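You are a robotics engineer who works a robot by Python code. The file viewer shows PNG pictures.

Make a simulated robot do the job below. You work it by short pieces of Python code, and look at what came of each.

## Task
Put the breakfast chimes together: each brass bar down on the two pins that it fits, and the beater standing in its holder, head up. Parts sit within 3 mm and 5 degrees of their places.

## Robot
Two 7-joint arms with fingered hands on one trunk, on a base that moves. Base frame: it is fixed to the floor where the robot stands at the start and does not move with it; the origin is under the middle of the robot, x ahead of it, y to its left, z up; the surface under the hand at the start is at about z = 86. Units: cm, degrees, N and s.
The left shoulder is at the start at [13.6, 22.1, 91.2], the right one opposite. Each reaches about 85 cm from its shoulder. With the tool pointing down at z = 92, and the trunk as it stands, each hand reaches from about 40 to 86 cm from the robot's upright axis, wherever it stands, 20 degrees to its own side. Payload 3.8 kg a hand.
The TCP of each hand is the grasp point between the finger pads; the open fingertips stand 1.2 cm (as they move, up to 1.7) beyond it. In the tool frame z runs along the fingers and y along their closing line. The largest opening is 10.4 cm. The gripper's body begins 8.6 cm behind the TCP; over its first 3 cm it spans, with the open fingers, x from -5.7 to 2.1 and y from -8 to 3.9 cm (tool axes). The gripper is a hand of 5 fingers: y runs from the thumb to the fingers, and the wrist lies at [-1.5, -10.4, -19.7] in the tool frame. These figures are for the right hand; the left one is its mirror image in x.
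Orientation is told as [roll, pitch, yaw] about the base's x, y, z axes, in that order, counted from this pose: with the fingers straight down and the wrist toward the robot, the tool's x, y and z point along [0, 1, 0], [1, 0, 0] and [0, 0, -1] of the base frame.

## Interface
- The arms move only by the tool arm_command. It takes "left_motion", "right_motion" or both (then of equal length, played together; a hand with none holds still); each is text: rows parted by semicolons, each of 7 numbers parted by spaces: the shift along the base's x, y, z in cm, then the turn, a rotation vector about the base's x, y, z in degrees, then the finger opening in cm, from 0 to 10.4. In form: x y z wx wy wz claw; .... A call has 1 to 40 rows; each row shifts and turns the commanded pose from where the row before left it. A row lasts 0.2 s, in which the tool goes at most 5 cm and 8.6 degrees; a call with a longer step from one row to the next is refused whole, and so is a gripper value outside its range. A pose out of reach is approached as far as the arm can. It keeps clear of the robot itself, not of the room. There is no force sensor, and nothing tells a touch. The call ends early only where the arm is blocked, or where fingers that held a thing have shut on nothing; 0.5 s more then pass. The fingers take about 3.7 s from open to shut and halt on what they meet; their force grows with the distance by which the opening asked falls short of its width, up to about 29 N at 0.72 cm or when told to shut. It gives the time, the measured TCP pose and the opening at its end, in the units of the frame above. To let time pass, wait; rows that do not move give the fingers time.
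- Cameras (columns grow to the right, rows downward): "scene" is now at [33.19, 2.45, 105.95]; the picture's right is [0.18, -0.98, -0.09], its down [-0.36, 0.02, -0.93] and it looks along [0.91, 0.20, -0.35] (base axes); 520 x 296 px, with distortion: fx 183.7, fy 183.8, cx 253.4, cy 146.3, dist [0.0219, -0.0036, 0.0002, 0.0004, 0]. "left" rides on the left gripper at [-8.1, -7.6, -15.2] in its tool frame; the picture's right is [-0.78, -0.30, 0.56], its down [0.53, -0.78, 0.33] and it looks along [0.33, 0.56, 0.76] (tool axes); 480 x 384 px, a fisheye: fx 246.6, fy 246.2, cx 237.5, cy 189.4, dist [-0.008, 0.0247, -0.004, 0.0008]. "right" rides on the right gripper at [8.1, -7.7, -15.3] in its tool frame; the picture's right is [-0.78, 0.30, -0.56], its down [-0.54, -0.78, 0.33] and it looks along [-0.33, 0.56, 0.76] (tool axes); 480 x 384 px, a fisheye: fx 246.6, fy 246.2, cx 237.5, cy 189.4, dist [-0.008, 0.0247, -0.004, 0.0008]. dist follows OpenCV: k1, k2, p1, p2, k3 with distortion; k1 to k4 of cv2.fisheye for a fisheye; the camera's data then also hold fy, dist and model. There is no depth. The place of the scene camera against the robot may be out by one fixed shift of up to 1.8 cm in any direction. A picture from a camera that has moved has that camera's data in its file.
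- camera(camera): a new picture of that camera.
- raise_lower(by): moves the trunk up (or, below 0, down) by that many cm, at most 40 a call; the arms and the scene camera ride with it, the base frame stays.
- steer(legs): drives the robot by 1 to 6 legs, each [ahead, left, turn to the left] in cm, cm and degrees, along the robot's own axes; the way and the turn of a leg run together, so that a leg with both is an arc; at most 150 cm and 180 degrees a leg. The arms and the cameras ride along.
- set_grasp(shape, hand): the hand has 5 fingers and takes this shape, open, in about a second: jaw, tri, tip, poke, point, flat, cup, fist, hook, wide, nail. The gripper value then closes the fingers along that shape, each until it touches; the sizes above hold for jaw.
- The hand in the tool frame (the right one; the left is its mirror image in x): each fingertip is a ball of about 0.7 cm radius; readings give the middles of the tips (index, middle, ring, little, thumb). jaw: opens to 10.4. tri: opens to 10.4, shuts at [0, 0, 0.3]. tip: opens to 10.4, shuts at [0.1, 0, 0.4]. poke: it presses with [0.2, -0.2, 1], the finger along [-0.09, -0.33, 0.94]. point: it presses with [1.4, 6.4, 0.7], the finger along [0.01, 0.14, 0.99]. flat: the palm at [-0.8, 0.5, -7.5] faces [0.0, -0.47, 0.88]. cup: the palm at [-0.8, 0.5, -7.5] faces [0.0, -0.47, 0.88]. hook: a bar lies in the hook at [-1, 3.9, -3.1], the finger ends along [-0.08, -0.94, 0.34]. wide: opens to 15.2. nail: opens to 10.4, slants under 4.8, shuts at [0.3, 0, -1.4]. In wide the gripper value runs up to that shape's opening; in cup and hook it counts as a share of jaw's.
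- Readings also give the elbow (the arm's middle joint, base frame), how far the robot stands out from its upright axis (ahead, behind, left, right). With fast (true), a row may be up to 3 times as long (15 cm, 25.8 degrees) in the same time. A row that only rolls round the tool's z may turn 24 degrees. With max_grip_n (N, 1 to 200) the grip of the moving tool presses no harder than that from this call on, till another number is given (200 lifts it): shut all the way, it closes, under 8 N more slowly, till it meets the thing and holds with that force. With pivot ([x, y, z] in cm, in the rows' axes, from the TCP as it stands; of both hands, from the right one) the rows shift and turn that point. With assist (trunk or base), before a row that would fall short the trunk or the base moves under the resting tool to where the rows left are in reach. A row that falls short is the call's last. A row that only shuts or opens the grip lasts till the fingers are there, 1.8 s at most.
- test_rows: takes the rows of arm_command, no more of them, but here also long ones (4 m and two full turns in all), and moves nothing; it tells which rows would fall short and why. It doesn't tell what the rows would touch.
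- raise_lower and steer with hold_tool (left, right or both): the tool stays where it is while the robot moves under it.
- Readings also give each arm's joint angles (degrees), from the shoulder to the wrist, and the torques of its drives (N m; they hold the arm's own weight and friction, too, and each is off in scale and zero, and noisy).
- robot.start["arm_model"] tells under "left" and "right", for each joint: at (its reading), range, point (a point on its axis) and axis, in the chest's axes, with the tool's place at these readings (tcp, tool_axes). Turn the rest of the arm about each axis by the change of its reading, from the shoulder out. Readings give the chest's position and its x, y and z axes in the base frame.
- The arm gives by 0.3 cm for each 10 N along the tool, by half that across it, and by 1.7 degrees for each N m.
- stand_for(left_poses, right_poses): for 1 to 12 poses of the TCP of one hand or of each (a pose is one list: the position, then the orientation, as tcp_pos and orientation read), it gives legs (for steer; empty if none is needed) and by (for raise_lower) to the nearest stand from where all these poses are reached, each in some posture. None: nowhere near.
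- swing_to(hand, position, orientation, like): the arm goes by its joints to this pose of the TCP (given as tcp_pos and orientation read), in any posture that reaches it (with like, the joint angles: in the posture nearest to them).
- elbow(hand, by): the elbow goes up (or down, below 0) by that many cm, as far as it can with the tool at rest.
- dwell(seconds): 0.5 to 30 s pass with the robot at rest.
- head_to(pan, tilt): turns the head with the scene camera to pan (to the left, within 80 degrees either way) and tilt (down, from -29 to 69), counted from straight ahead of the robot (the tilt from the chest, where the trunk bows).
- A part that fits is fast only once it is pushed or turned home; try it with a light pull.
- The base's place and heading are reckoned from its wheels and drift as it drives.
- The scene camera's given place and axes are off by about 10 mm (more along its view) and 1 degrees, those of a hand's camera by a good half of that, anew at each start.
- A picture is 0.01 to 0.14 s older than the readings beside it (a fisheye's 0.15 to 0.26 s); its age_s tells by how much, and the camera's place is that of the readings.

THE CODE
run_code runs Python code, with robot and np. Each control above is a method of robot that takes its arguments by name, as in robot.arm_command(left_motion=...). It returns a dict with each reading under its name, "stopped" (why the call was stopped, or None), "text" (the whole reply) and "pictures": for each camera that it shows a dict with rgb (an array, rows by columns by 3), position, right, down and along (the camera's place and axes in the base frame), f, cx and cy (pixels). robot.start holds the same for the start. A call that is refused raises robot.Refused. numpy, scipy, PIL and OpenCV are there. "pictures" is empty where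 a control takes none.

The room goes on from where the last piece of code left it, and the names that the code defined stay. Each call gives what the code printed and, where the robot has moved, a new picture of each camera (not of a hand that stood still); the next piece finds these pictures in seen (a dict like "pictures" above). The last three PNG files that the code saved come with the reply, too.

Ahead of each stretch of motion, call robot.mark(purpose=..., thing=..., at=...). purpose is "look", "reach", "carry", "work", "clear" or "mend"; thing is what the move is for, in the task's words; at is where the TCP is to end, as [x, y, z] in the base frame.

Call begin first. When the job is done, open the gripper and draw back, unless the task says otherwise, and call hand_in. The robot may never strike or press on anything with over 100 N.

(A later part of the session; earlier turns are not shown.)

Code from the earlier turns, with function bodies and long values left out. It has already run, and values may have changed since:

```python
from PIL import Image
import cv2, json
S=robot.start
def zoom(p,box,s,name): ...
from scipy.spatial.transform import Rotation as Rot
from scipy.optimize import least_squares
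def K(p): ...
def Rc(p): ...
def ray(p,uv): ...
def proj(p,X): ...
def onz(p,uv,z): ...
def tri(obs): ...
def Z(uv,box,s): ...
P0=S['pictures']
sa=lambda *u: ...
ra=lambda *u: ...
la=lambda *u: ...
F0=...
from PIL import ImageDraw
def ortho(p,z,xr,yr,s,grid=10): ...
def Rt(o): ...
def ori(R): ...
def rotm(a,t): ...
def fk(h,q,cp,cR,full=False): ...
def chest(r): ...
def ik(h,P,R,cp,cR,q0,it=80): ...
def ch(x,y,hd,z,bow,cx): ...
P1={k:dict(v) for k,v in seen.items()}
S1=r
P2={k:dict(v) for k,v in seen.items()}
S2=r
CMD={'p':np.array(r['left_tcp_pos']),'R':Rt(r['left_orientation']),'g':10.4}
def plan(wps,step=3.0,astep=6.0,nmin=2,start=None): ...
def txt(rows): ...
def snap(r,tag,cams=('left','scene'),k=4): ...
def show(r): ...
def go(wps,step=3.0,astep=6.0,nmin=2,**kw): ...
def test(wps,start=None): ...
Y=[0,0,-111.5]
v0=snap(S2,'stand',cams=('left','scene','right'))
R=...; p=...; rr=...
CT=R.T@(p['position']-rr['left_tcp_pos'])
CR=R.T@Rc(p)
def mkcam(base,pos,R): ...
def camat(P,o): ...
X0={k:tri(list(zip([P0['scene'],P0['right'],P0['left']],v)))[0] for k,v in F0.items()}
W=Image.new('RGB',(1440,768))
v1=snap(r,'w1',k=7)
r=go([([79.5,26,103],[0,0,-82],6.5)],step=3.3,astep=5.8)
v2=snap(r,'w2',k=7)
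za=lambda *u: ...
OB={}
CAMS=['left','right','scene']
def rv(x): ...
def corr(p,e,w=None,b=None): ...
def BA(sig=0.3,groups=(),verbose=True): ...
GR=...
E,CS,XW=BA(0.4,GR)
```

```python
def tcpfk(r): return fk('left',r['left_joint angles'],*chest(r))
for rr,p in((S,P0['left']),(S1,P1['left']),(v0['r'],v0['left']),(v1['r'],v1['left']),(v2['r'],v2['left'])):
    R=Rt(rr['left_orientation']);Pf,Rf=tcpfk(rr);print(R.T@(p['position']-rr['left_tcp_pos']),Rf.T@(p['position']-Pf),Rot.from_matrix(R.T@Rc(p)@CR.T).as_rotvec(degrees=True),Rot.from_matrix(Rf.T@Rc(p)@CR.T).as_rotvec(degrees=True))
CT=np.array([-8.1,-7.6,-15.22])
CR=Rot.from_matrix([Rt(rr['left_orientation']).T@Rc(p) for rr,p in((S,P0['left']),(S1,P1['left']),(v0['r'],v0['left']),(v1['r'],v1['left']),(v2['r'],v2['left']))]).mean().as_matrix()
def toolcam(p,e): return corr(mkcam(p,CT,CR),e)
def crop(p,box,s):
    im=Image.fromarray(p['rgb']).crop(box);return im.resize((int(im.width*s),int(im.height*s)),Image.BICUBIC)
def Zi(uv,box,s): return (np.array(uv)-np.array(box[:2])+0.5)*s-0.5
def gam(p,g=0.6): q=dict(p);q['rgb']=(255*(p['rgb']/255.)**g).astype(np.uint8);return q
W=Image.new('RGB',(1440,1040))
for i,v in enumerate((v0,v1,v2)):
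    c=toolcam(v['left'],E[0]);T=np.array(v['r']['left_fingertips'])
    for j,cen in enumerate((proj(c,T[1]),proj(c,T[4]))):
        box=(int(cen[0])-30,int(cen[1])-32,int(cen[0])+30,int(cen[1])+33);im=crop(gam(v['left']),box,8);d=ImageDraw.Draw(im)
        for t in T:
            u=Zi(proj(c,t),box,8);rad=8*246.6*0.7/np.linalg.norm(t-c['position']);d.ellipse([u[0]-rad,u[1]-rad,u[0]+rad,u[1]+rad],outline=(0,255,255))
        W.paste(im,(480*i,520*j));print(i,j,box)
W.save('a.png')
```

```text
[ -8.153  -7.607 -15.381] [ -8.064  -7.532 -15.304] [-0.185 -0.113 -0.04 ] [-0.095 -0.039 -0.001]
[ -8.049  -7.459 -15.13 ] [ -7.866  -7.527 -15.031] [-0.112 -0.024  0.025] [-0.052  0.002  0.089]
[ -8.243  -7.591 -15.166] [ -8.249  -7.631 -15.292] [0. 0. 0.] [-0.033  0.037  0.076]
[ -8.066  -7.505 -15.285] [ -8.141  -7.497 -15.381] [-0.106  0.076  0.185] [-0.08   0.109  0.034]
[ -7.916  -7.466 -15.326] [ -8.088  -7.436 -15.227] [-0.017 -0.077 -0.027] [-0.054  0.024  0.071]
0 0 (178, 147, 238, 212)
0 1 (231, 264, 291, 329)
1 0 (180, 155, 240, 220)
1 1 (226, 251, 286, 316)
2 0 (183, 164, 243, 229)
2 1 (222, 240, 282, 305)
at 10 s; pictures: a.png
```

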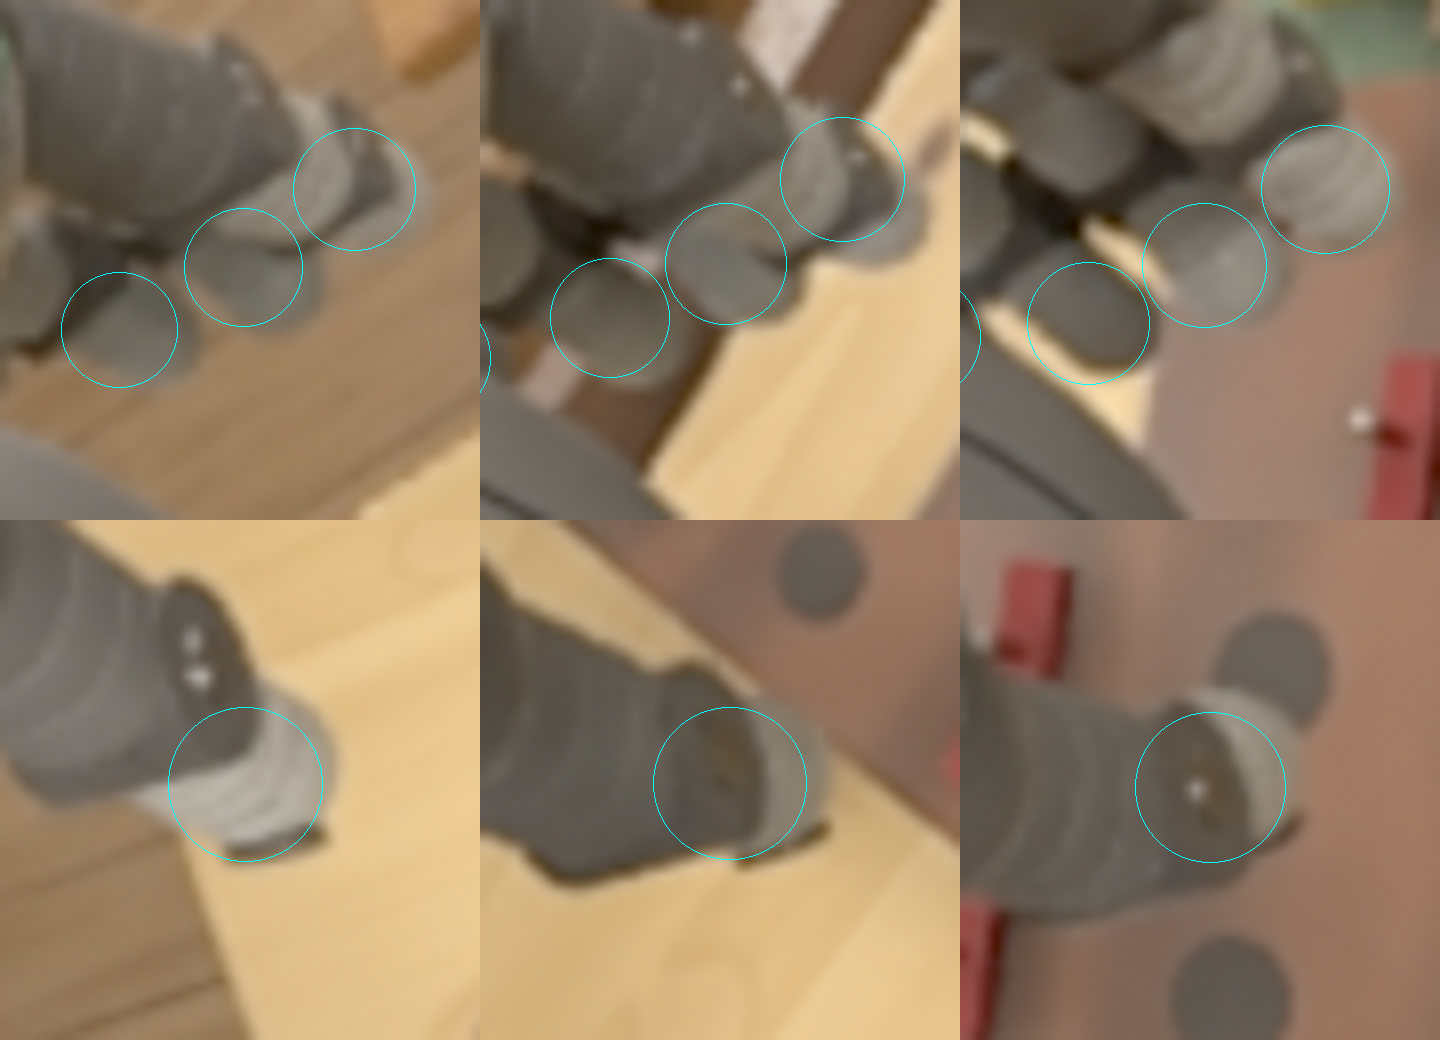

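```python
for a in 'ABCD':
    d=XW[a+'_f']-XW[a+'_n'];print(a,np.linalg.norm(d),np.degrees(np.arctan2(d[1],d[0])),(XW[a+'_f']+XW[a+'_n'])/2)
for a in '1234':
    d=XW['p'+a+'f']-XW['p'+a+'n'];print(a,np.linalg.norm(d),np.degrees(np.arctan2(d[1],d[0])),(XW['p'+a+'f']+XW['p'+a+'n'])/2)
r=go([([78.3,13,99],[0,0,-106],4.8),([78.5,8.8,94],[0,0,-112.5],4.2)],step=2.8,astep=5.5); v3=snap(r,'w3',k=7)
zoom(v3['left'],(160,30,480,384),4,'a.png');zoom(v3['scene'],(140,70,360,230),5,'b.png')
```

```text
A 9.798344186873774 -22.533933463964143 [78.842  8.665 87.936]
B 7.8014826532988275 -22.61056222036647 [76.681  4.034 87.935]
C 11.082771267995602 -22.516503896851205 [74.554 -1.132 87.935]
D 8.986722159239449 -22.343521224074273 [72.403 -6.299 87.935]
1 7.7853151694088245 -22.41241955540435 [81.685 21.245 92.702]
2 8.892935289988628 -22.05029357181107 [83.645 26.089 92.702]
3 9.91297246543857 -22.298304962125272 [85.729 30.905 92.702]
4 11.072606865371649 -22.700646811665536 [87.72  35.718 92.701]
t 13.0 stop None tcp [78.28, 8.55, 93.84] [-0.1, -0.1, -112.5] cmd [78.5  8.8 94. ] [   0.     0.  -112.5] grip 4.21
 q [91.6, 26.1, -68.8, 65.3, 105.2, -79.9, -54.1] elbow [64.21, 43.32, 107.48] chest [23.18, 24.89, 111.52]
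 tips [[-0.55, 2.75, 0.4], [1.16, 2.83, 0.43], [2.67, 2.76, 0.01], [4.22, 3.06, -1.19], [-0.02, -2.86, 0.3]]
 tq [16.97, 0.79, 6.28, 2.18, 0.59, 0.41, 0.12]
at 13 s; pictures: scene, left, a.png, b.png
```

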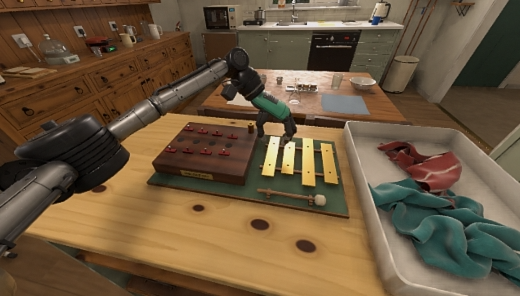

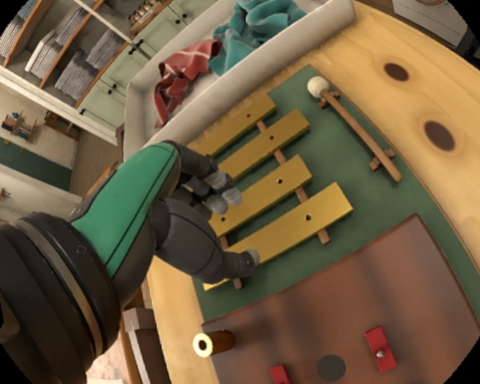

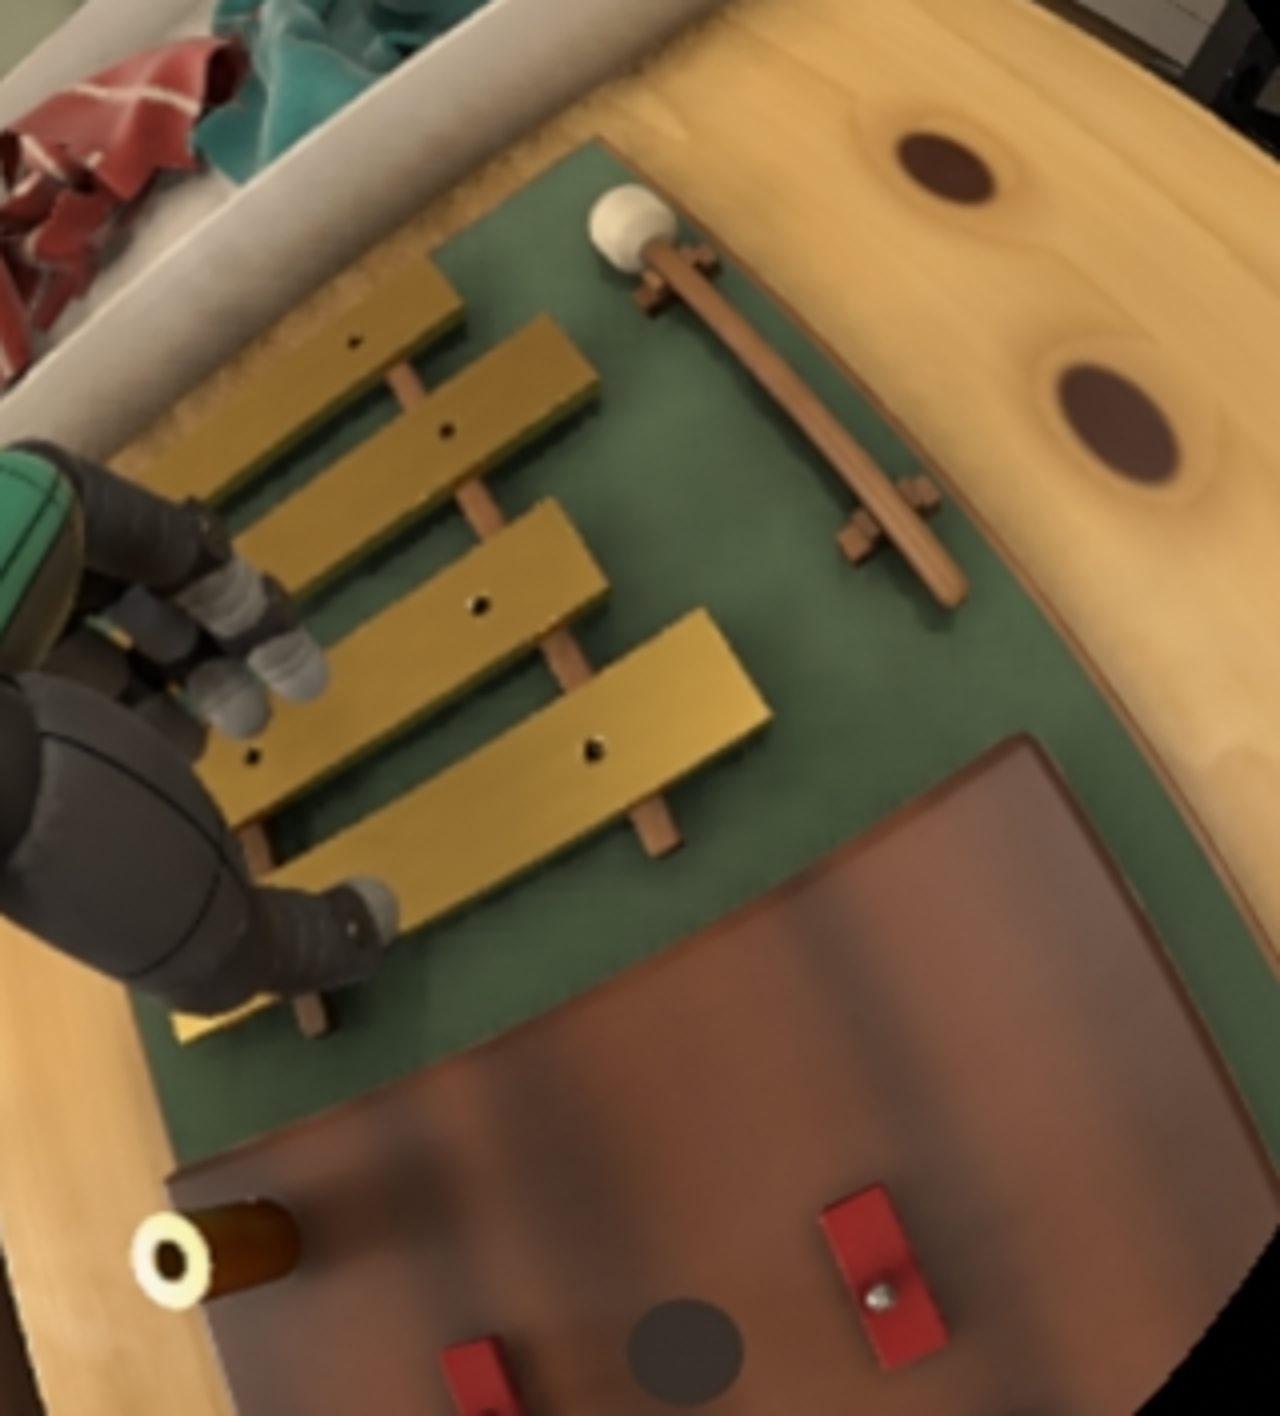

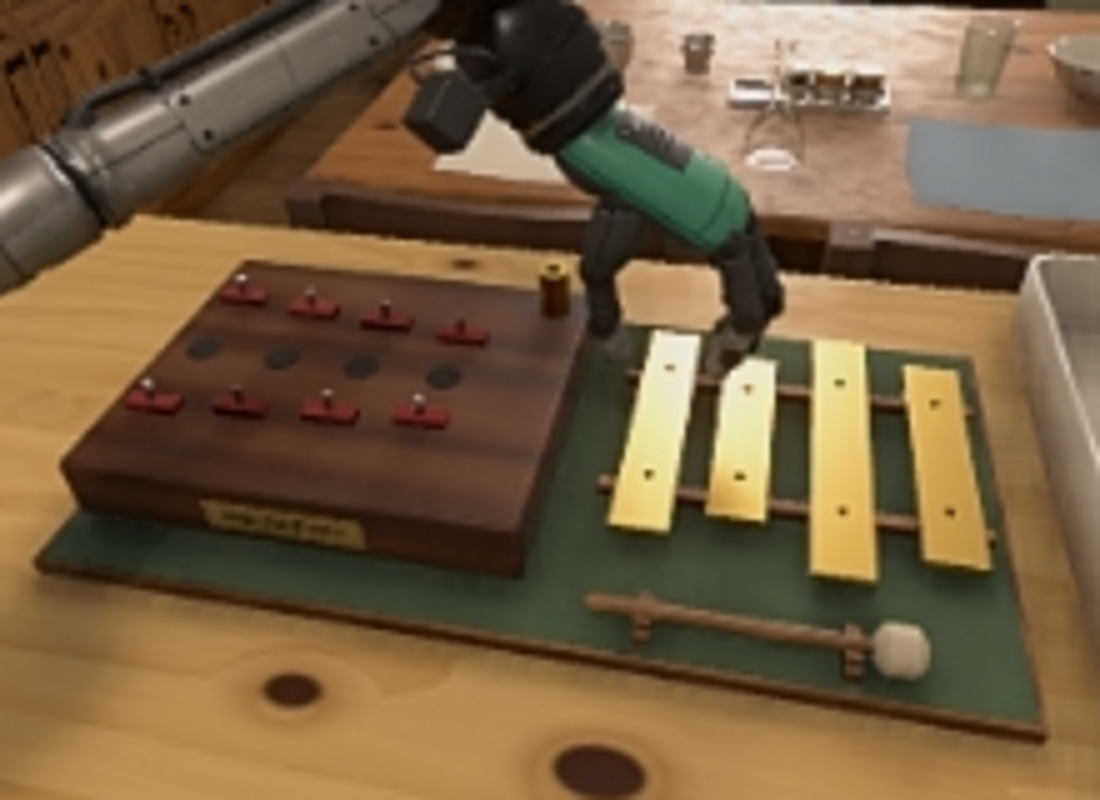

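```python
from scipy import ndimage as ndi
OB['v3']=('left',v3['left'],0,dict(A_n=za(594,750),B_n=za(480,604),B_f=za(252,756),C_n=za(447,430),D_n=za(354,342),p1n=za(880,1297),holder=za(171,1260),knot1=za(1119,423),knot2=za(945,168),head=za(633,228),d1=za(685,1351)))
zs=lambda *u:Z(u,(140,70),5)
OB['scenev0']=('scene',v3['scene'],0,dict(A_n=zs(648,474),A_f=zs(670,368),B_n=zs(740,476),B_f=zs(748,388),C_n=zs(842,511),C_f=zs(839,383),D_n=zs(949,512),D_f=zs(935,404),d1=zs(443,377),d2=zs(361,367),d3=zs(282,358),d4=zs(203,349),
  p1n=zs(418,398),p2n=zs(326,393),p3n=zs(236,389),p4n=zs(148,384),p1f=zs(460,320),p2f=zs(385,304),p3f=zs(310,290),p4f=zs(241,278),holder=zs(555,272),head=zs(901,651),knot0=zs(292,690),knot1=zs(599,773)))
E,CS,XW=BA(0.3,GR,False)
YAW=-22.5;n=np.array([np.cos(np.radians(YAW)),np.sin(np.radians(YAW)),0]);tv=np.array([-n[1],n[0],0]);ez=np.array([0,0,1.])
def patch(c,X,hu,hv,s,a=None,b=None):
    a=n if a is None else a;b=tv if b is None else b
    U,V=np.meshgrid(np.linspace(hu,-hu,int(round(2*hu*s))+1),np.linspace(hv,-hv,int(round(2*hv*s))+1),indexing='ij')
    uv=proj(c,X+U.reshape(-1,1)*a+V.reshape(-1,1)*b).reshape(*U.shape,2).astype(np.float32)
    return cv2.remap(c['rgb'].astype(np.float32),uv[...,0],uv[...,1],cv2.INTER_CUBIC),U,V
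def ref_hole(c,X):
    px=np.linalg.norm(X-c['position'])/c['f'];R=0.3+2.5*px
    for it in range(3):
        I,U,V=patch(c,X,1.3,1.3,30);g=I[...,0]+I[...,1];rr=np.hypot(U,V);bg=np.median(g[(rr>R)&(rr<R+0.3)])
        w=np.clip(bg-g,0,None)*(rr<R);w=np.clip(w/w.max()-0.2,0,0.5);X=X+n*(w*U).sum()/w.sum()+tv*(w*V).sum()/w.sum()
    return proj(c,X)
def ref_disc(c,X):
    for it in range(3):
        I,U,V=patch(c,X,1.6,1.6,30);g=(I[...,0]-I[...,1])/(I[...,0]+I[...,1]);rr=np.hypot(U,V)
        m=(rr>1.3)&(rr<1.6);A=np.stack([U*0+1,U,V,U*U-V*V,U*V],-1);bg=A@np.linalg.lstsq(A[m],g[m],rcond=None)[0];fg=np.median(g[rr<0.5])
        w=np.clip(((bg-g)/(bg-fg)-0.35)/0.4,0,1)*(rr<1.3);X=X+n*(w*U).sum()/w.sum()+tv*(w*V).sum()/w.sum()
    return proj(c,X)
def ref_pad(c,X):
    I,U,V=patch(c,X,1.5,2.3,30);g=(I[...,0]-I[...,1])/(I[...,0]+I[...,1])
    bg=np.median(g[(abs(U)>1.1)]);fg=np.percentile(g[(abs(U)<0.4)&(abs(V)<1.2)],60);m=g>(bg+fg)/2
    hull=cv2.convexHull(np.argwhere(m)[:,::-1].astype(np.int32));w=np.zeros(m.shape,np.uint8);cv2.fillConvexPoly(w,hull,1)
    return proj(c,X+n*(w*U).sum()/w.sum()+tv*(w*V).sum()/w.sum())
XW['d2']=(XW['d1']+XW['d3'])/2
HO=[a+'_'+e for a in 'ABCD' for e in 'nf'];DI=['d1','d2','d3','d4'];PA=['q%d%s'%(i,e) for i in(1,2,3,4) for e in 'nf']
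for k in PA: XW[k]=np.r_[XW['p'+k[1:]][:2],XW['d1'][2]+0.2]
vis={'leftP0':HO+DI+PA,'leftP1':HO+DI+PA,'leftv0':HO+DI+PA,'rightP0':HO+DI+PA[:7],'rightP1':HO+DI+PA,'rightv0':HO+['d1','q1n','q1f','q2f'],'v1':HO+DI+PA,
 'v2':HO+['d1','d3','d4','q1n','q1f','q2n','q3n','q4n','q4f'],'v3':['A_n','B_n','B_f','C_n','D_n','d1','q1n'],'scenev0':HO+DI+PA}
def refine(c,k,X=None): return {'d':ref_disc,'q':ref_pad}.get(k[0],ref_hole)(c,XW[k] if X is None else X)
for v,ks in vis.items():
    ds=[]
    for k in ks:
        u=refine(CS[v],k);dd=u-proj(CS[v],XW[k]);ds.append(dd)
        if np.linalg.norm(dd)<2.5: OB[v][3][k]=u
    print(v,np.mean(ds,0),np.std(ds,0))
GR.append(PA)
E,CS,XW=BA(0.2,GR)
O=XW['d1'].copy()
for k,x in XW.items(): print(k,x,np.array([(x-O)@n,(x-O)@tv,x[2]-O[2]]))
```

```text
leftP0 [-0.11   0.044] [0.174 0.151]
leftP1 [0.156 0.207] [0.217 0.216]
leftv0 [0.313 0.462] [0.157 0.241]
rightP0 [0.025 0.183] [0.26  0.188]
rightP1 [0.261 0.556] [0.401 0.359]
code18:27: RuntimeWarning: invalid value encountered in divide
  I,U,V=patch(c,X,1.5,2.3,30);g=(I[...,0]-I[...,1])/(I[...,0]+I[...,1])
Traceback (most recent call last):
  File "code18", line 40, in <module>
    u=refine(CS[v],k);dd=u-proj(CS[v],XW[k]);ds.append(dd)
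  File "code18", line 36, in refine
    def refine(c,k,X=None): return {'d':ref_disc,'q':ref_pad}.get(k[0],ref_hole)(c,XW[k] if X is None else X)
                                   ~~~~~~~~~~~~~~~~~~~~~~~~~~~~~~~~~~~~~~~~~~~~~^^^^^^^^^^^^^^^^^^^^^^^^^^^^^
  File "code18", line 29, in ref_pad
    hull=cv2.convexHull(np.argwhere(m)[:,::-1].astype(np.int32));w=np.zeros(m.shape,np.uint8);cv2.fillConvexPoly(w,hull,1)
                                                                                              ~~~~~~~~~~~~~~~~~~^^^^^^^^^^
cv2.error: OpenCV(4.12.0) /io/opencv/modules/imgproc/src/drawing.cpp:2404: error: (-215:Assertion failed) points.checkVector(2, CV_32S) >= 0 in function 'fillConvexPoly'
at 13 s; pictures: none, as the robot has not moved
```

```python
vis['rightv0']=HO+['d1','q1f']
for v,ks in vis.items():
    ds=[]
    for k in ks:
        u=refine(CS[v],k);dd=u-proj(CS[v],XW[k]);ds.append(dd)
        if np.linalg.norm(dd)<2.5: OB[v][3][k]=u
    print(v,np.mean(ds,0),np.std(ds,0))
GR.append(PA)
E,CS,XW=BA(0.2,GR)
O=XW['d1'].copy()
for k,x in XW.items(): print(k,x,np.array([(x-O)@n,(x-O)@tv,x[2]-O[2]]))
```

```text
leftP0 [-0.11   0.044] [0.174 0.151]
leftP1 [0.156 0.207] [0.217 0.216]
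leftv0 [0.313 0.462] [0.157 0.241]
rightP0 [0.025 0.183] [0.26  0.188]
rightP1 [0.261 0.556] [0.401 0.359]
rightv0 [-0.852 -0.637] [0.16  0.318]
v1 [-0.013 -0.085] [0.198 0.28 ]
v2 [0.008 0.133] [0.148 0.189]
code18:22: RuntimeWarning: invalid value encountered in divide
  I,U,V=patch(c,X,1.6,1.6,30);g=(I[...,0]-I[...,1])/(I[...,0]+I[...,1]);rr=np.hypot(U,V)
v3 [nan nan] [nan nan]
scenev0 [-0.1   -0.123] [0.195 0.158]
E [[-0.066  0.673 -1.207  0.451  0.664  0.315]
 [ 0.355 -0.229  0.764  0.865  0.163 -0.241]
 [ 0.233 -0.526 -2.871 -0.877  0.861 -0.375]] 
sd [0.153 0.113 0.199 0.15  0.111 0.183] b [0.429 0.515 0.156]
sceneP0 19 rms 0.23 [-0.051 -0.018 -0.024 -0.037  0.038 -0.006]
rightP0 30 rms 0.19 [ 0.08   0.063 -0.033  0.032 -0.005 -0.02 ]
leftP0 31 rms 0.13 [ 0.07  -0.01  -0.085  0.082  0.005 -0.014]
v1 33 rms 0.21 [-0.079  0.055  0.01  -0.036  0.11   0.136]
v2 28 rms 0.18 [-0.    -0.009 -0.003 -0.031  0.024 -0.078]
scenev0 32 rms 0.20 [ 0.052  0.     0.014  0.019 -0.042 -0.003]
rightP1 20 rms 0.22 [-0.056 -0.041  0.112  0.063 -0.047  0.045]
rightv0 10 rms 0.17 [-0.019 -0.025 -0.086 -0.073  0.073 -0.014]
leftP1 20 rms 0.11 [-0.042  0.008  0.057  0.001 -0.005 -0.   ]
leftv0 20 rms 0.11 [ 0.021 -0.005 -0.036  0.026 -0.028  0.03 ]
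v3 12 rms 0.26 [ 0.024 -0.018  0.074  0.    -0.012 -0.086]
sdX [0.107 0.115 0.263]
A_f [83.144  6.949 88.484] [  7.129 -12.707  -3.129]
A_n [74.085 10.693 88.485] [ -2.673 -12.715  -3.128]
B_f [80.045  2.739 88.484] [  5.877 -17.782  -3.13 ]
B_n [72.873  5.709 88.484] [ -1.886 -17.783  -3.13 ]
C_f [79.442 -3.043 88.485] [  7.533 -23.355  -3.128]
C_n [69.252  1.143 88.483] [ -3.484 -23.387  -3.13 ]
D_f [76.367 -7.806 88.486] [  6.514 -28.932  -3.127]
D_n [68.065 -4.411 88.481] [ -2.455 -28.972  -3.133]
d1 [81.42  21.417 91.613] [0. 0. 0.]
d2 [83.423 26.166 91.614] [0.032 5.154 0.001]
d3 [85.393 30.975 91.615] [ 0.013 10.351  0.002]
d4 [87.384 35.728 91.615] [ 0.033 15.504  0.001]
head [60.625  1.975 88.353] [-11.772 -25.92   -3.26 ]
holder [86.795 13.745 94.726] [ 7.901 -5.031  3.112]
knot0 [65.761 30.566 85.83 ] [-17.969   2.461  -5.784]
knot1 [58.783 16.759 85.83 ] [-19.132 -12.966  -5.784]
knot2 [52.599  8.501 85.83 ] [-21.685 -22.962  -5.784]
p1f [84.994 19.919 93.224] [ 3.875 -0.016  1.611]
p1n [77.834 22.848 93.223] [-3.861 -0.05   1.61 ]
p2f [87.459 24.545 93.222] [4.382 5.201 1.609]
p2n [79.251 27.873 93.224] [-4.475  5.134  1.611]
p3f [89.976 29.149 93.223] [ 4.946 10.418  1.61 ]
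p3n [80.843 32.866 93.223] [-4.915 10.357  1.61 ]
p4f [92.46  33.681 93.223] [ 5.506 15.555  1.61 ]
p4n [82.292 37.904 93.223] [-5.504 15.566  1.61 ]
q1f [84.974 19.941 91.823] [ 3.849 -0.004  0.209]
q1n [77.82  22.903 91.82 ] [-3.895 -0.005  0.207]
q2f [87.487 24.526 91.823] [4.415 5.195 0.209]
q2n [79.237 27.949 91.822] [-4.517  5.199  0.208]
q3f [89.86  29.148 91.822] [ 4.839 10.373  0.209]
q3n [80.832 32.878 91.818] [-4.929 10.364  0.204]
q4f [92.412 33.691 91.821] [ 5.458 15.547  0.207]
q4n [82.268 37.924 91.82 ] [-5.534 15.576  0.207]
at 13 s; pictures: none, as the robot has not moved
```

```python
def pim(c,X,hu,hv,s,grid=1.0,g=1.0,a=None,b=None):
    I,U,V=patch(c,X,hu,hv,s,a,b);im=Image.fromarray((255*(np.clip(I,0,255)/255)**g).astype(np.uint8));d=ImageDraw.Draw(im)
    if grid:
        for u in np.arange(-int(hu/grid),int(hu/grid)+1)*grid:
            for v in np.arange(-int(hv/grid),int(hv/grid)+1)*grid:
                x,y=(hv-v)*s,(hu-u)*s;k=6 if u==0 and v==0 else 2;d.line([x-k,y,x+k,y],fill=(0,255,255));d.line([x,y-k,x,y+k],fill=(0,255,255))
    return im
BC={a:(XW[a+'_f']+XW[a+'_n'])/2 for a in 'ABCD'}
pim(CS['v3'],BC['A'],10,8,60).save('a.png')
W=Image.new('RGB',(1500,900))
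for i,(v,k) in enumerate((('v2','q1f'),('v2','q4f'),('v2','q2n'),('v3','q1n'),('v3','A_n'))):
    u=proj(CS[v],XW[k]).round().astype(int);W.paste(crop(gam(CS[v],0.7),(u[0]-12,u[1]-15,u[0]+13,u[1]+15),12),(300*i,0))
for i,v in enumerate((v2,v3)):
    c=toolcam(v['left'],E[0]);T=np.array(v['r']['left_fingertips']);box=(185,170,285,290);im=crop(gam(v['left']),box,4.5);d=ImageDraw.Draw(im)
    for t in T:
        u=Zi(proj(c,t),box,4.5);rad=4.5*246.6*0.7/np.linalg.norm(t-c['position']);d.ellipse([u[0]-rad,u[1]-rad,u[0]+rad,u[1]+rad],outline=(0,255,255))
    W.paste(im,(460*i,360))
W.paste(crop(gam(P0['scene'],0.7),(168,116,228,146),9.5),(925,360))
W.save('b.png')
```

```text
at 13 s; pictures: a.png, b.png
```

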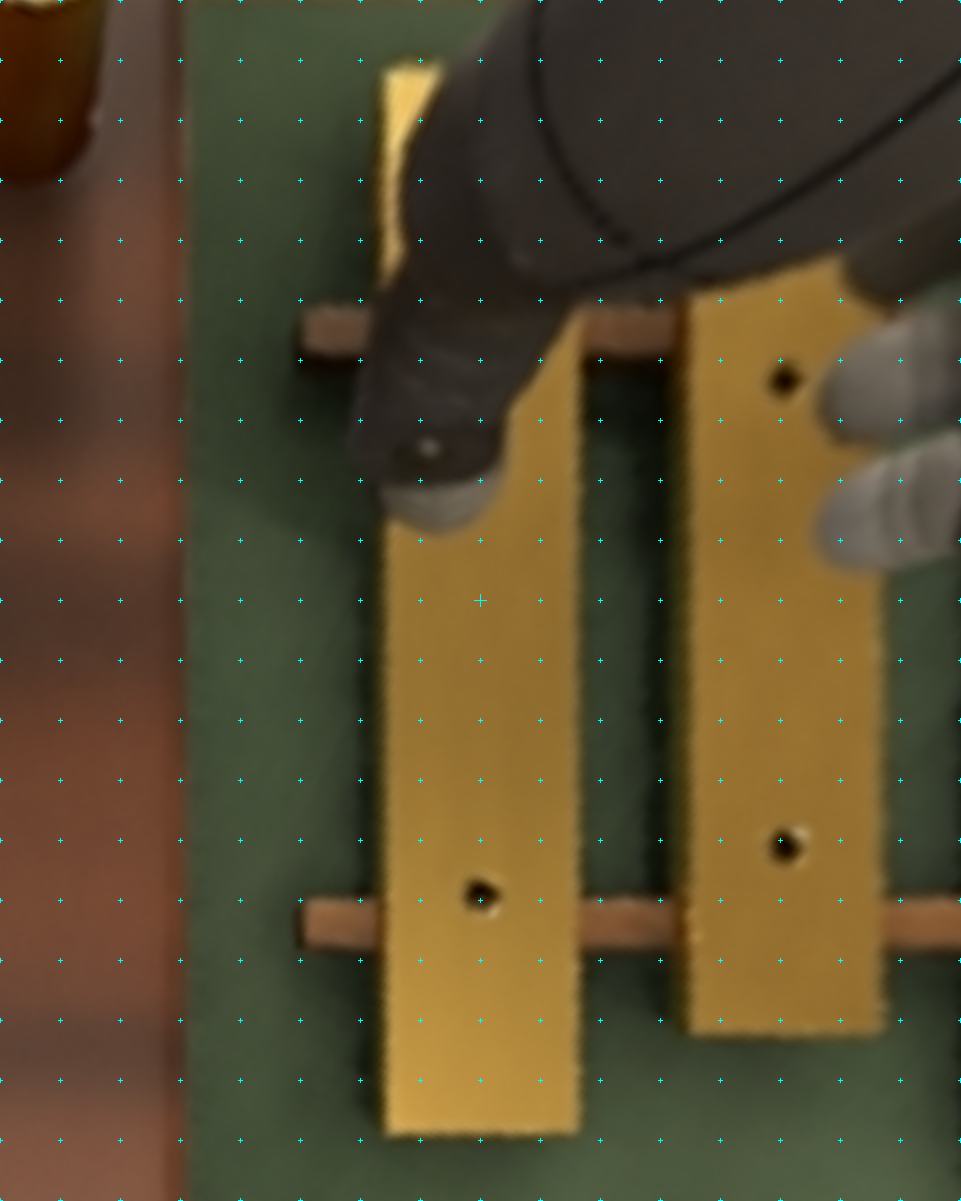

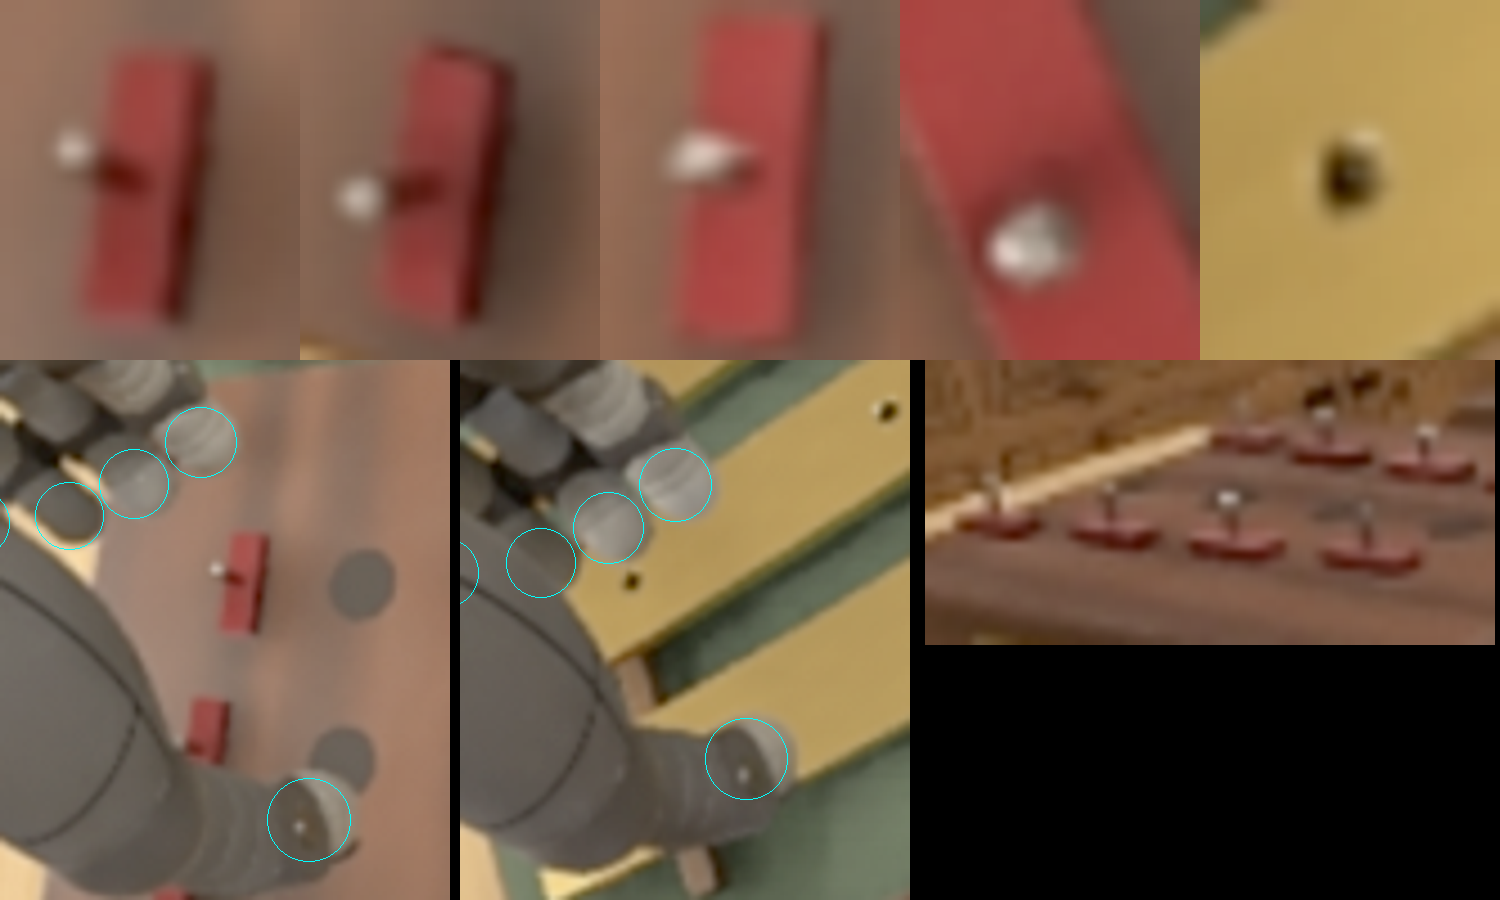

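```python
def toolpose(c):
    t=toolcam(c,E[0]);R=Rc(c)@Rc(t).T;return c['position']-R@t['position'],R
for v,vv in(('v1',v1),('v2',v2),('v3',v3)):
    P,R=toolpose(CS[v]);P2_,R2=toolpose(corr(vv['left'],E[0]));Pf,Rf=tcpfk(vv['r']);print(P,ori(R),'| cam',P2_,ori(R2),'| read',vv['r']['left_tcp_pos'],'| fk',Pf,ori(Rf))
Y=[0,0,YAW-90]
P,R=toolpose(CS['v3']);off=CMD['p']-P;print(off)
tgt=BC['A']-0.35*n+0.08*tv;tgt[2]=90.2
r=go([(tgt+off,Y,3.7)],step=1.2);v4=snap(r,'A_pre',k=7)
zoom(v4['left'],(160,60,440,340),4,'a.png');zoom(v4['scene'],(230,110,330,200),10,'b.png')
```

```text
[ 79.973  33.952 112.921] [  0.094   0.318 -51.921] | cam [ 80.078  33.878 112.932] [  0.203   0.278 -52.056] | read [79.97, 33.95, 112.85] | fk [ 80.019  33.964 112.753] [  0.066   0.273 -52.051]
[ 79.495  25.948 102.977] [ -0.277  -0.06  -81.923] | cam [ 79.512  25.978 102.979] [ -0.249  -0.033 -81.845] | read [79.32, 26.06, 102.89] | fk [ 79.47   26.135 102.969] [ -0.301  -0.063 -81.802]
[78.25   8.549 94.02 ] [  -0.077   -0.053 -112.459] | cam [78.24   8.574 93.945] [  -0.088   -0.058 -112.374] | read [78.28, 8.55, 93.84] | fk [78.307  8.707 93.889] [  -0.1     -0.102 -112.429]
[ 0.25   0.251 -0.02 ]
t 14.6 stop None tcp [78.48, 9.13, 90.18] [-0.1, -0.1, -112.4] cmd [78.571  9.279 90.18 ] [   0.     0.  -112.5] grip 3.94
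 q [87.8, 26.9, -69.0, 65.8, 103.8, -77.4, -56.3] elbow [63.79, 44.4, 105.9] chest [23.19, 24.87, 111.52]
 tips [[-0.62, 2.66, 0.44], [1.09, 2.66, 0.31], [2.74, 2.64, 0.05], [4.19, 2.89, -1.2], [-0.03, -2.63, 0.23]]
 tq [17.91, 0.7, 6.28, 2.34, 0.64, 0.34, 0.09]
at 15 s; pictures: scene, left, a.png, b.png
```

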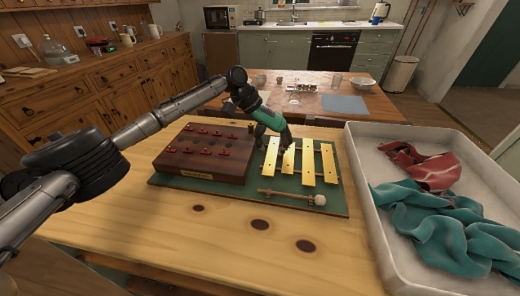

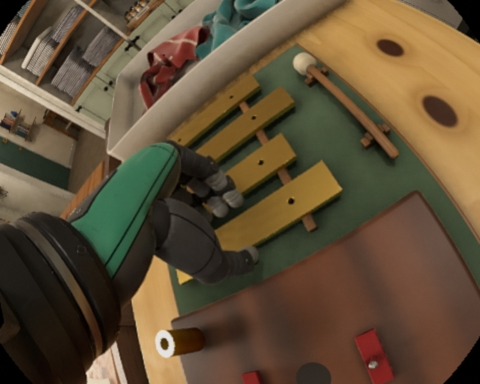

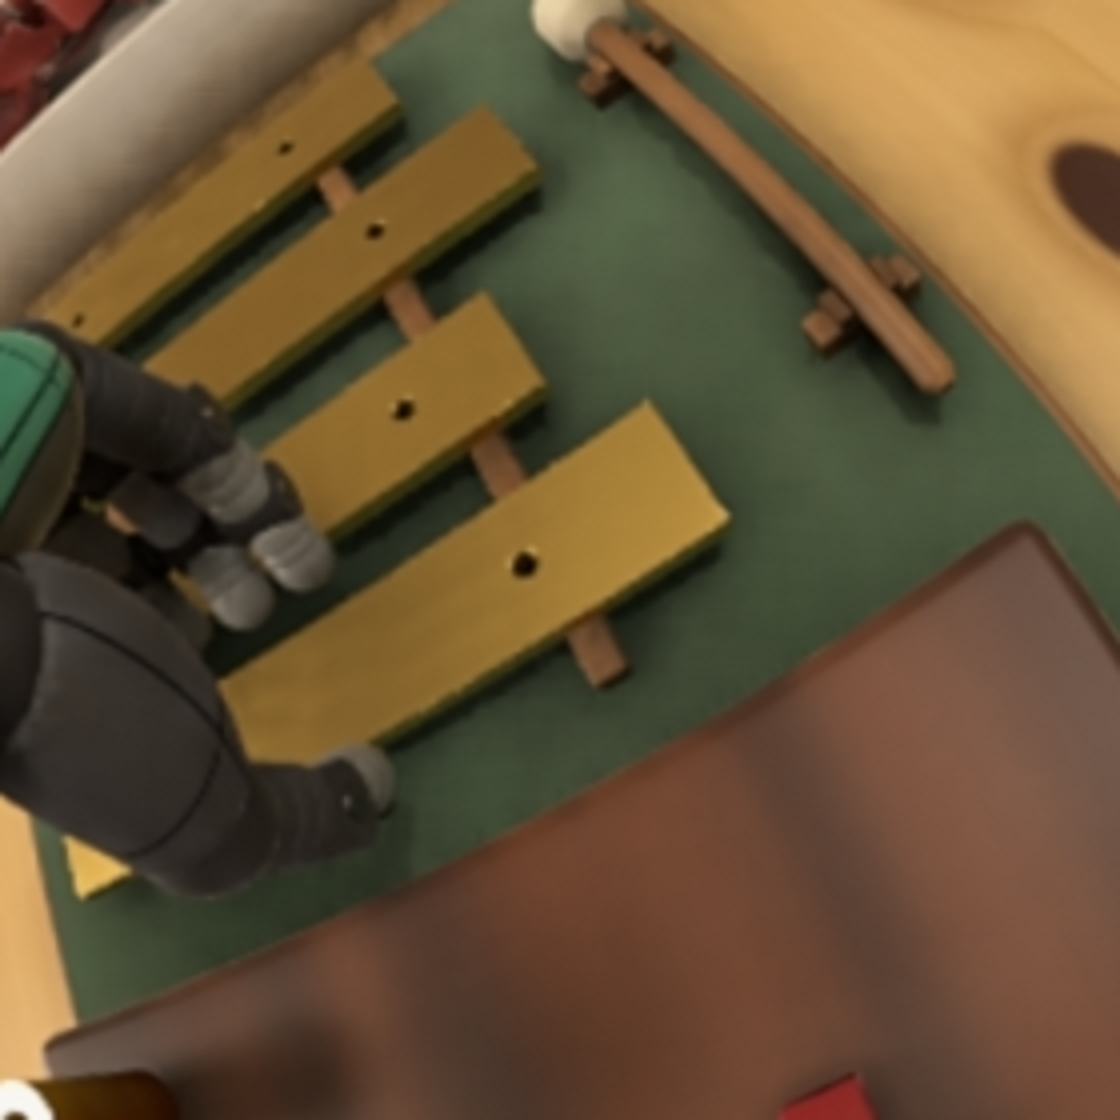

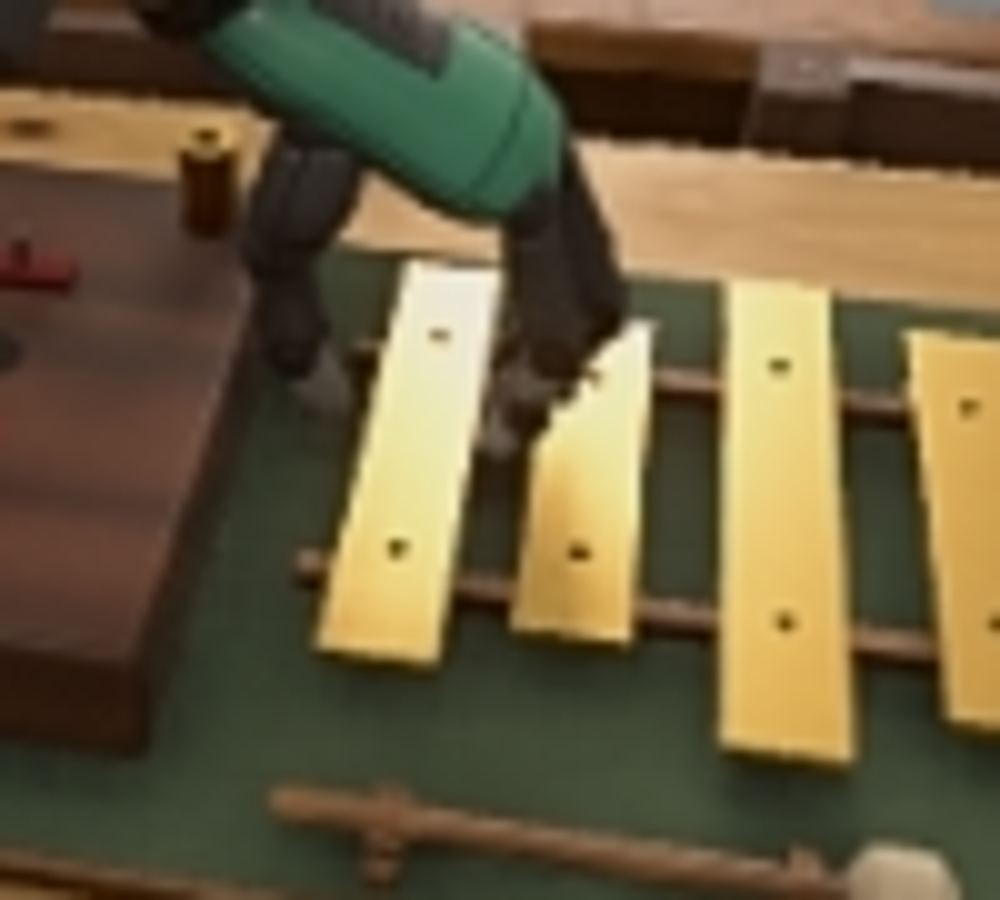

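```python
def ref_knot(c,X):
    I,U,V=patch(c,X,2.6,3.2,20);g=I[...,0];lo=np.median(g[np.hypot(U,V)<0.5])
    m=g<(lo+np.percentile(g,60))/2;ring=ndi.binary_dilation(m,iterations=10)&~ndi.binary_dilation(m,iterations=6)
    w=np.clip(((np.median(g[ring])-g)/(np.median(g[ring])-lo)-0.35)/0.3,0,1)*ndi.binary_dilation(m,iterations=6)
    return proj(c,X+n*(w*U).sum()/w.sum()+tv*(w*V).sum()/w.sum())
def edges(c,X,Nw,rng=2.5,chan=(1,0.5,-0.5),sign=-1):
    # X: points, Nw: list of (tangent, outward) ; returns measured px, normals, strength
    T,Out=Nw;u=proj(c,X);t=proj(c,X+0.01*T)-u;t/=np.linalg.norm(t,axis=1)[:,None];nn=np.c_[-t[:,1],t[:,0]]
    nn*=np.sign(((proj(c,X+0.01*Out)-u)*nn).sum(1))[:,None]
    key='g'+str(chan)
    g=ndi.spline_filter(c['rgb'].astype(float)@np.array(chan))
    s=np.arange(-rng-1.5,rng+1.51,0.1);pts=u[:,None]+s[None,:,None]*nn[:,None]
    pr=np.mean([ndi.map_coordinates(g,[(pts+k*t[:,None])[...,1],(pts+k*t[:,None])[...,0]],order=3,prefilter=False) for k in(-1,0,1)],0)
    d=np.gradient(pr,0.1,axis=1);d=abs(d) if sign==0 else sign*d
    i=np.argmax(d*(abs(s)<=rng),1);pk=d[np.arange(len(i)),i]
    w=np.clip(d-0.5*pk[:,None],0,None)*(abs(s[None]-s[i][:,None])<1.5);o=(w*s).sum(1)/(w.sum(1)+1e-9)
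    return u+o[:,None]*nn,nn,pk
HW=1.62
def ref_corner(c,X,su,sv):
    t=np.linspace(0.4,2.8,13)[:,None]
    a=onz(c,edges(c,X-su*n*t,(n,sv*tv))[0],X[2]);b=onz(c,edges(c,X-sv*tv*t,(tv,su*n))[0],X[2])
    return proj(c,X+tv*np.median((a-X)@tv)+n*np.median((b-X)@n))
def refine(c,k,X=None):
    X=XW[k] if X is None else X
    return {'d':ref_disc,'q':ref_pad,'k':ref_knot}.get(k[0],ref_hole)(c,X)
def addview(name,vv,ks,man={}):
    c=corr(vv['left'],E[0]);o=dict(man)
    for k in ks:
        u=refine(c,k);print(k,u-proj(c,XW[k]),end='; ')
        if np.all(np.isfinite(u)): o[k]=u
    print();OB[name]=('left',vv['left'],0,o)
for v,ks in {'leftP0':'012','leftP1':'012','leftv0':'01','rightP0':'12','rightP1':'012','rightv0':'12','v1':'012','v2':'012','v3':'12','scenev0':'012','sceneP0':'012'}.items():
    for k in ks: OB[v][3]['knot'+k]=refine(CS[v],'knot'+k)
addview('v4',v4,['A_n','B_n','C_n','D_n','D_f','q1n','knot1','knot2'],{'holder':np.array([164.3,344.3])})
E,CS,XW=BA(0.2,GR)
O=XW['d1'].copy();BC={a:(XW[a+'_f']+XW[a+'_n'])/2 for a in 'ABCD'}
for v in('v1','v2','v3','v4'): print(v,{k:tuple((proj(CS[v],XW[k])-u).round(1).tolist()) for k,u in OB[v][3].items()})
B3=np.array([n,tv,ez])
P,R=toolpose(CS['v4']);print(P,ori(R),B3@(P-BC['A']),BC['A'],O)
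print((np.array(v4['r']['left_fingertips'])@R.T+P-BC['A'])@B3.T)
pim(CS['v4'],BC['B']+1.6*tv-4*n,1.5,5,120,0.5,0.5,a=ez,b=n).save('a.png')
```

```text
A_n [-0.42   1.756]; B_n [-0.405  1.903]; C_n [-0.43   2.261]; D_n [-0.201  1.785]; D_f [-1.491  3.625]; Traceback (most recent call last):
  File "code22", line 35, in <module>
    addview('v4',v4,['A_n','B_n','C_n','D_n','D_f','q1n','knot1','knot2'],{'holder':np.array([164.3,344.3])})
    ~~~~~~~^^^^^^^^^^^^^^^^^^^^^^^^^^^^^^^^^^^^^^^^^^^^^^^^^^^^^^^^^^^^^^^^^^^^^^^^^^^^^^^^^^^^^^^^^^^^^^^^^^
  File "code22", line 30, in addview
    u=refine(c,k);print(k,u-proj(c,XW[k]),end='; ')
  File "code22", line 26, in refine
    return {'d':ref_disc,'q':ref_pad,'k':ref_knot}.get(k[0],ref_hole)(c,X)
           ~~~~~~~~~~~~~~~~~~~~~~~~~~~~~~~~~~~~~~~~~~~~~~~~~~~~~~~~~~^^^^^
  File "code18", line 29, in ref_pad
    hull=cv2.convexHull(np.argwhere(m)[:,::-1].astype(np.int32));w=np.zeros(m.shape,np.uint8);cv2.fillConvexPoly(w,hull,1)
                                                                                              ~~~~~~~~~~~~~~~~~~^^^^^^^^^^
cv2.error: OpenCV(4.12.0) /io/opencv/modules/imgproc/src/drawing.cpp:2404: error: (-215:Assertion failed) points.checkVector(2, CV_32S) >= 0 in function 'fillConvexPoly'
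at 15 s; pictures: none, as the robot has not moved
```

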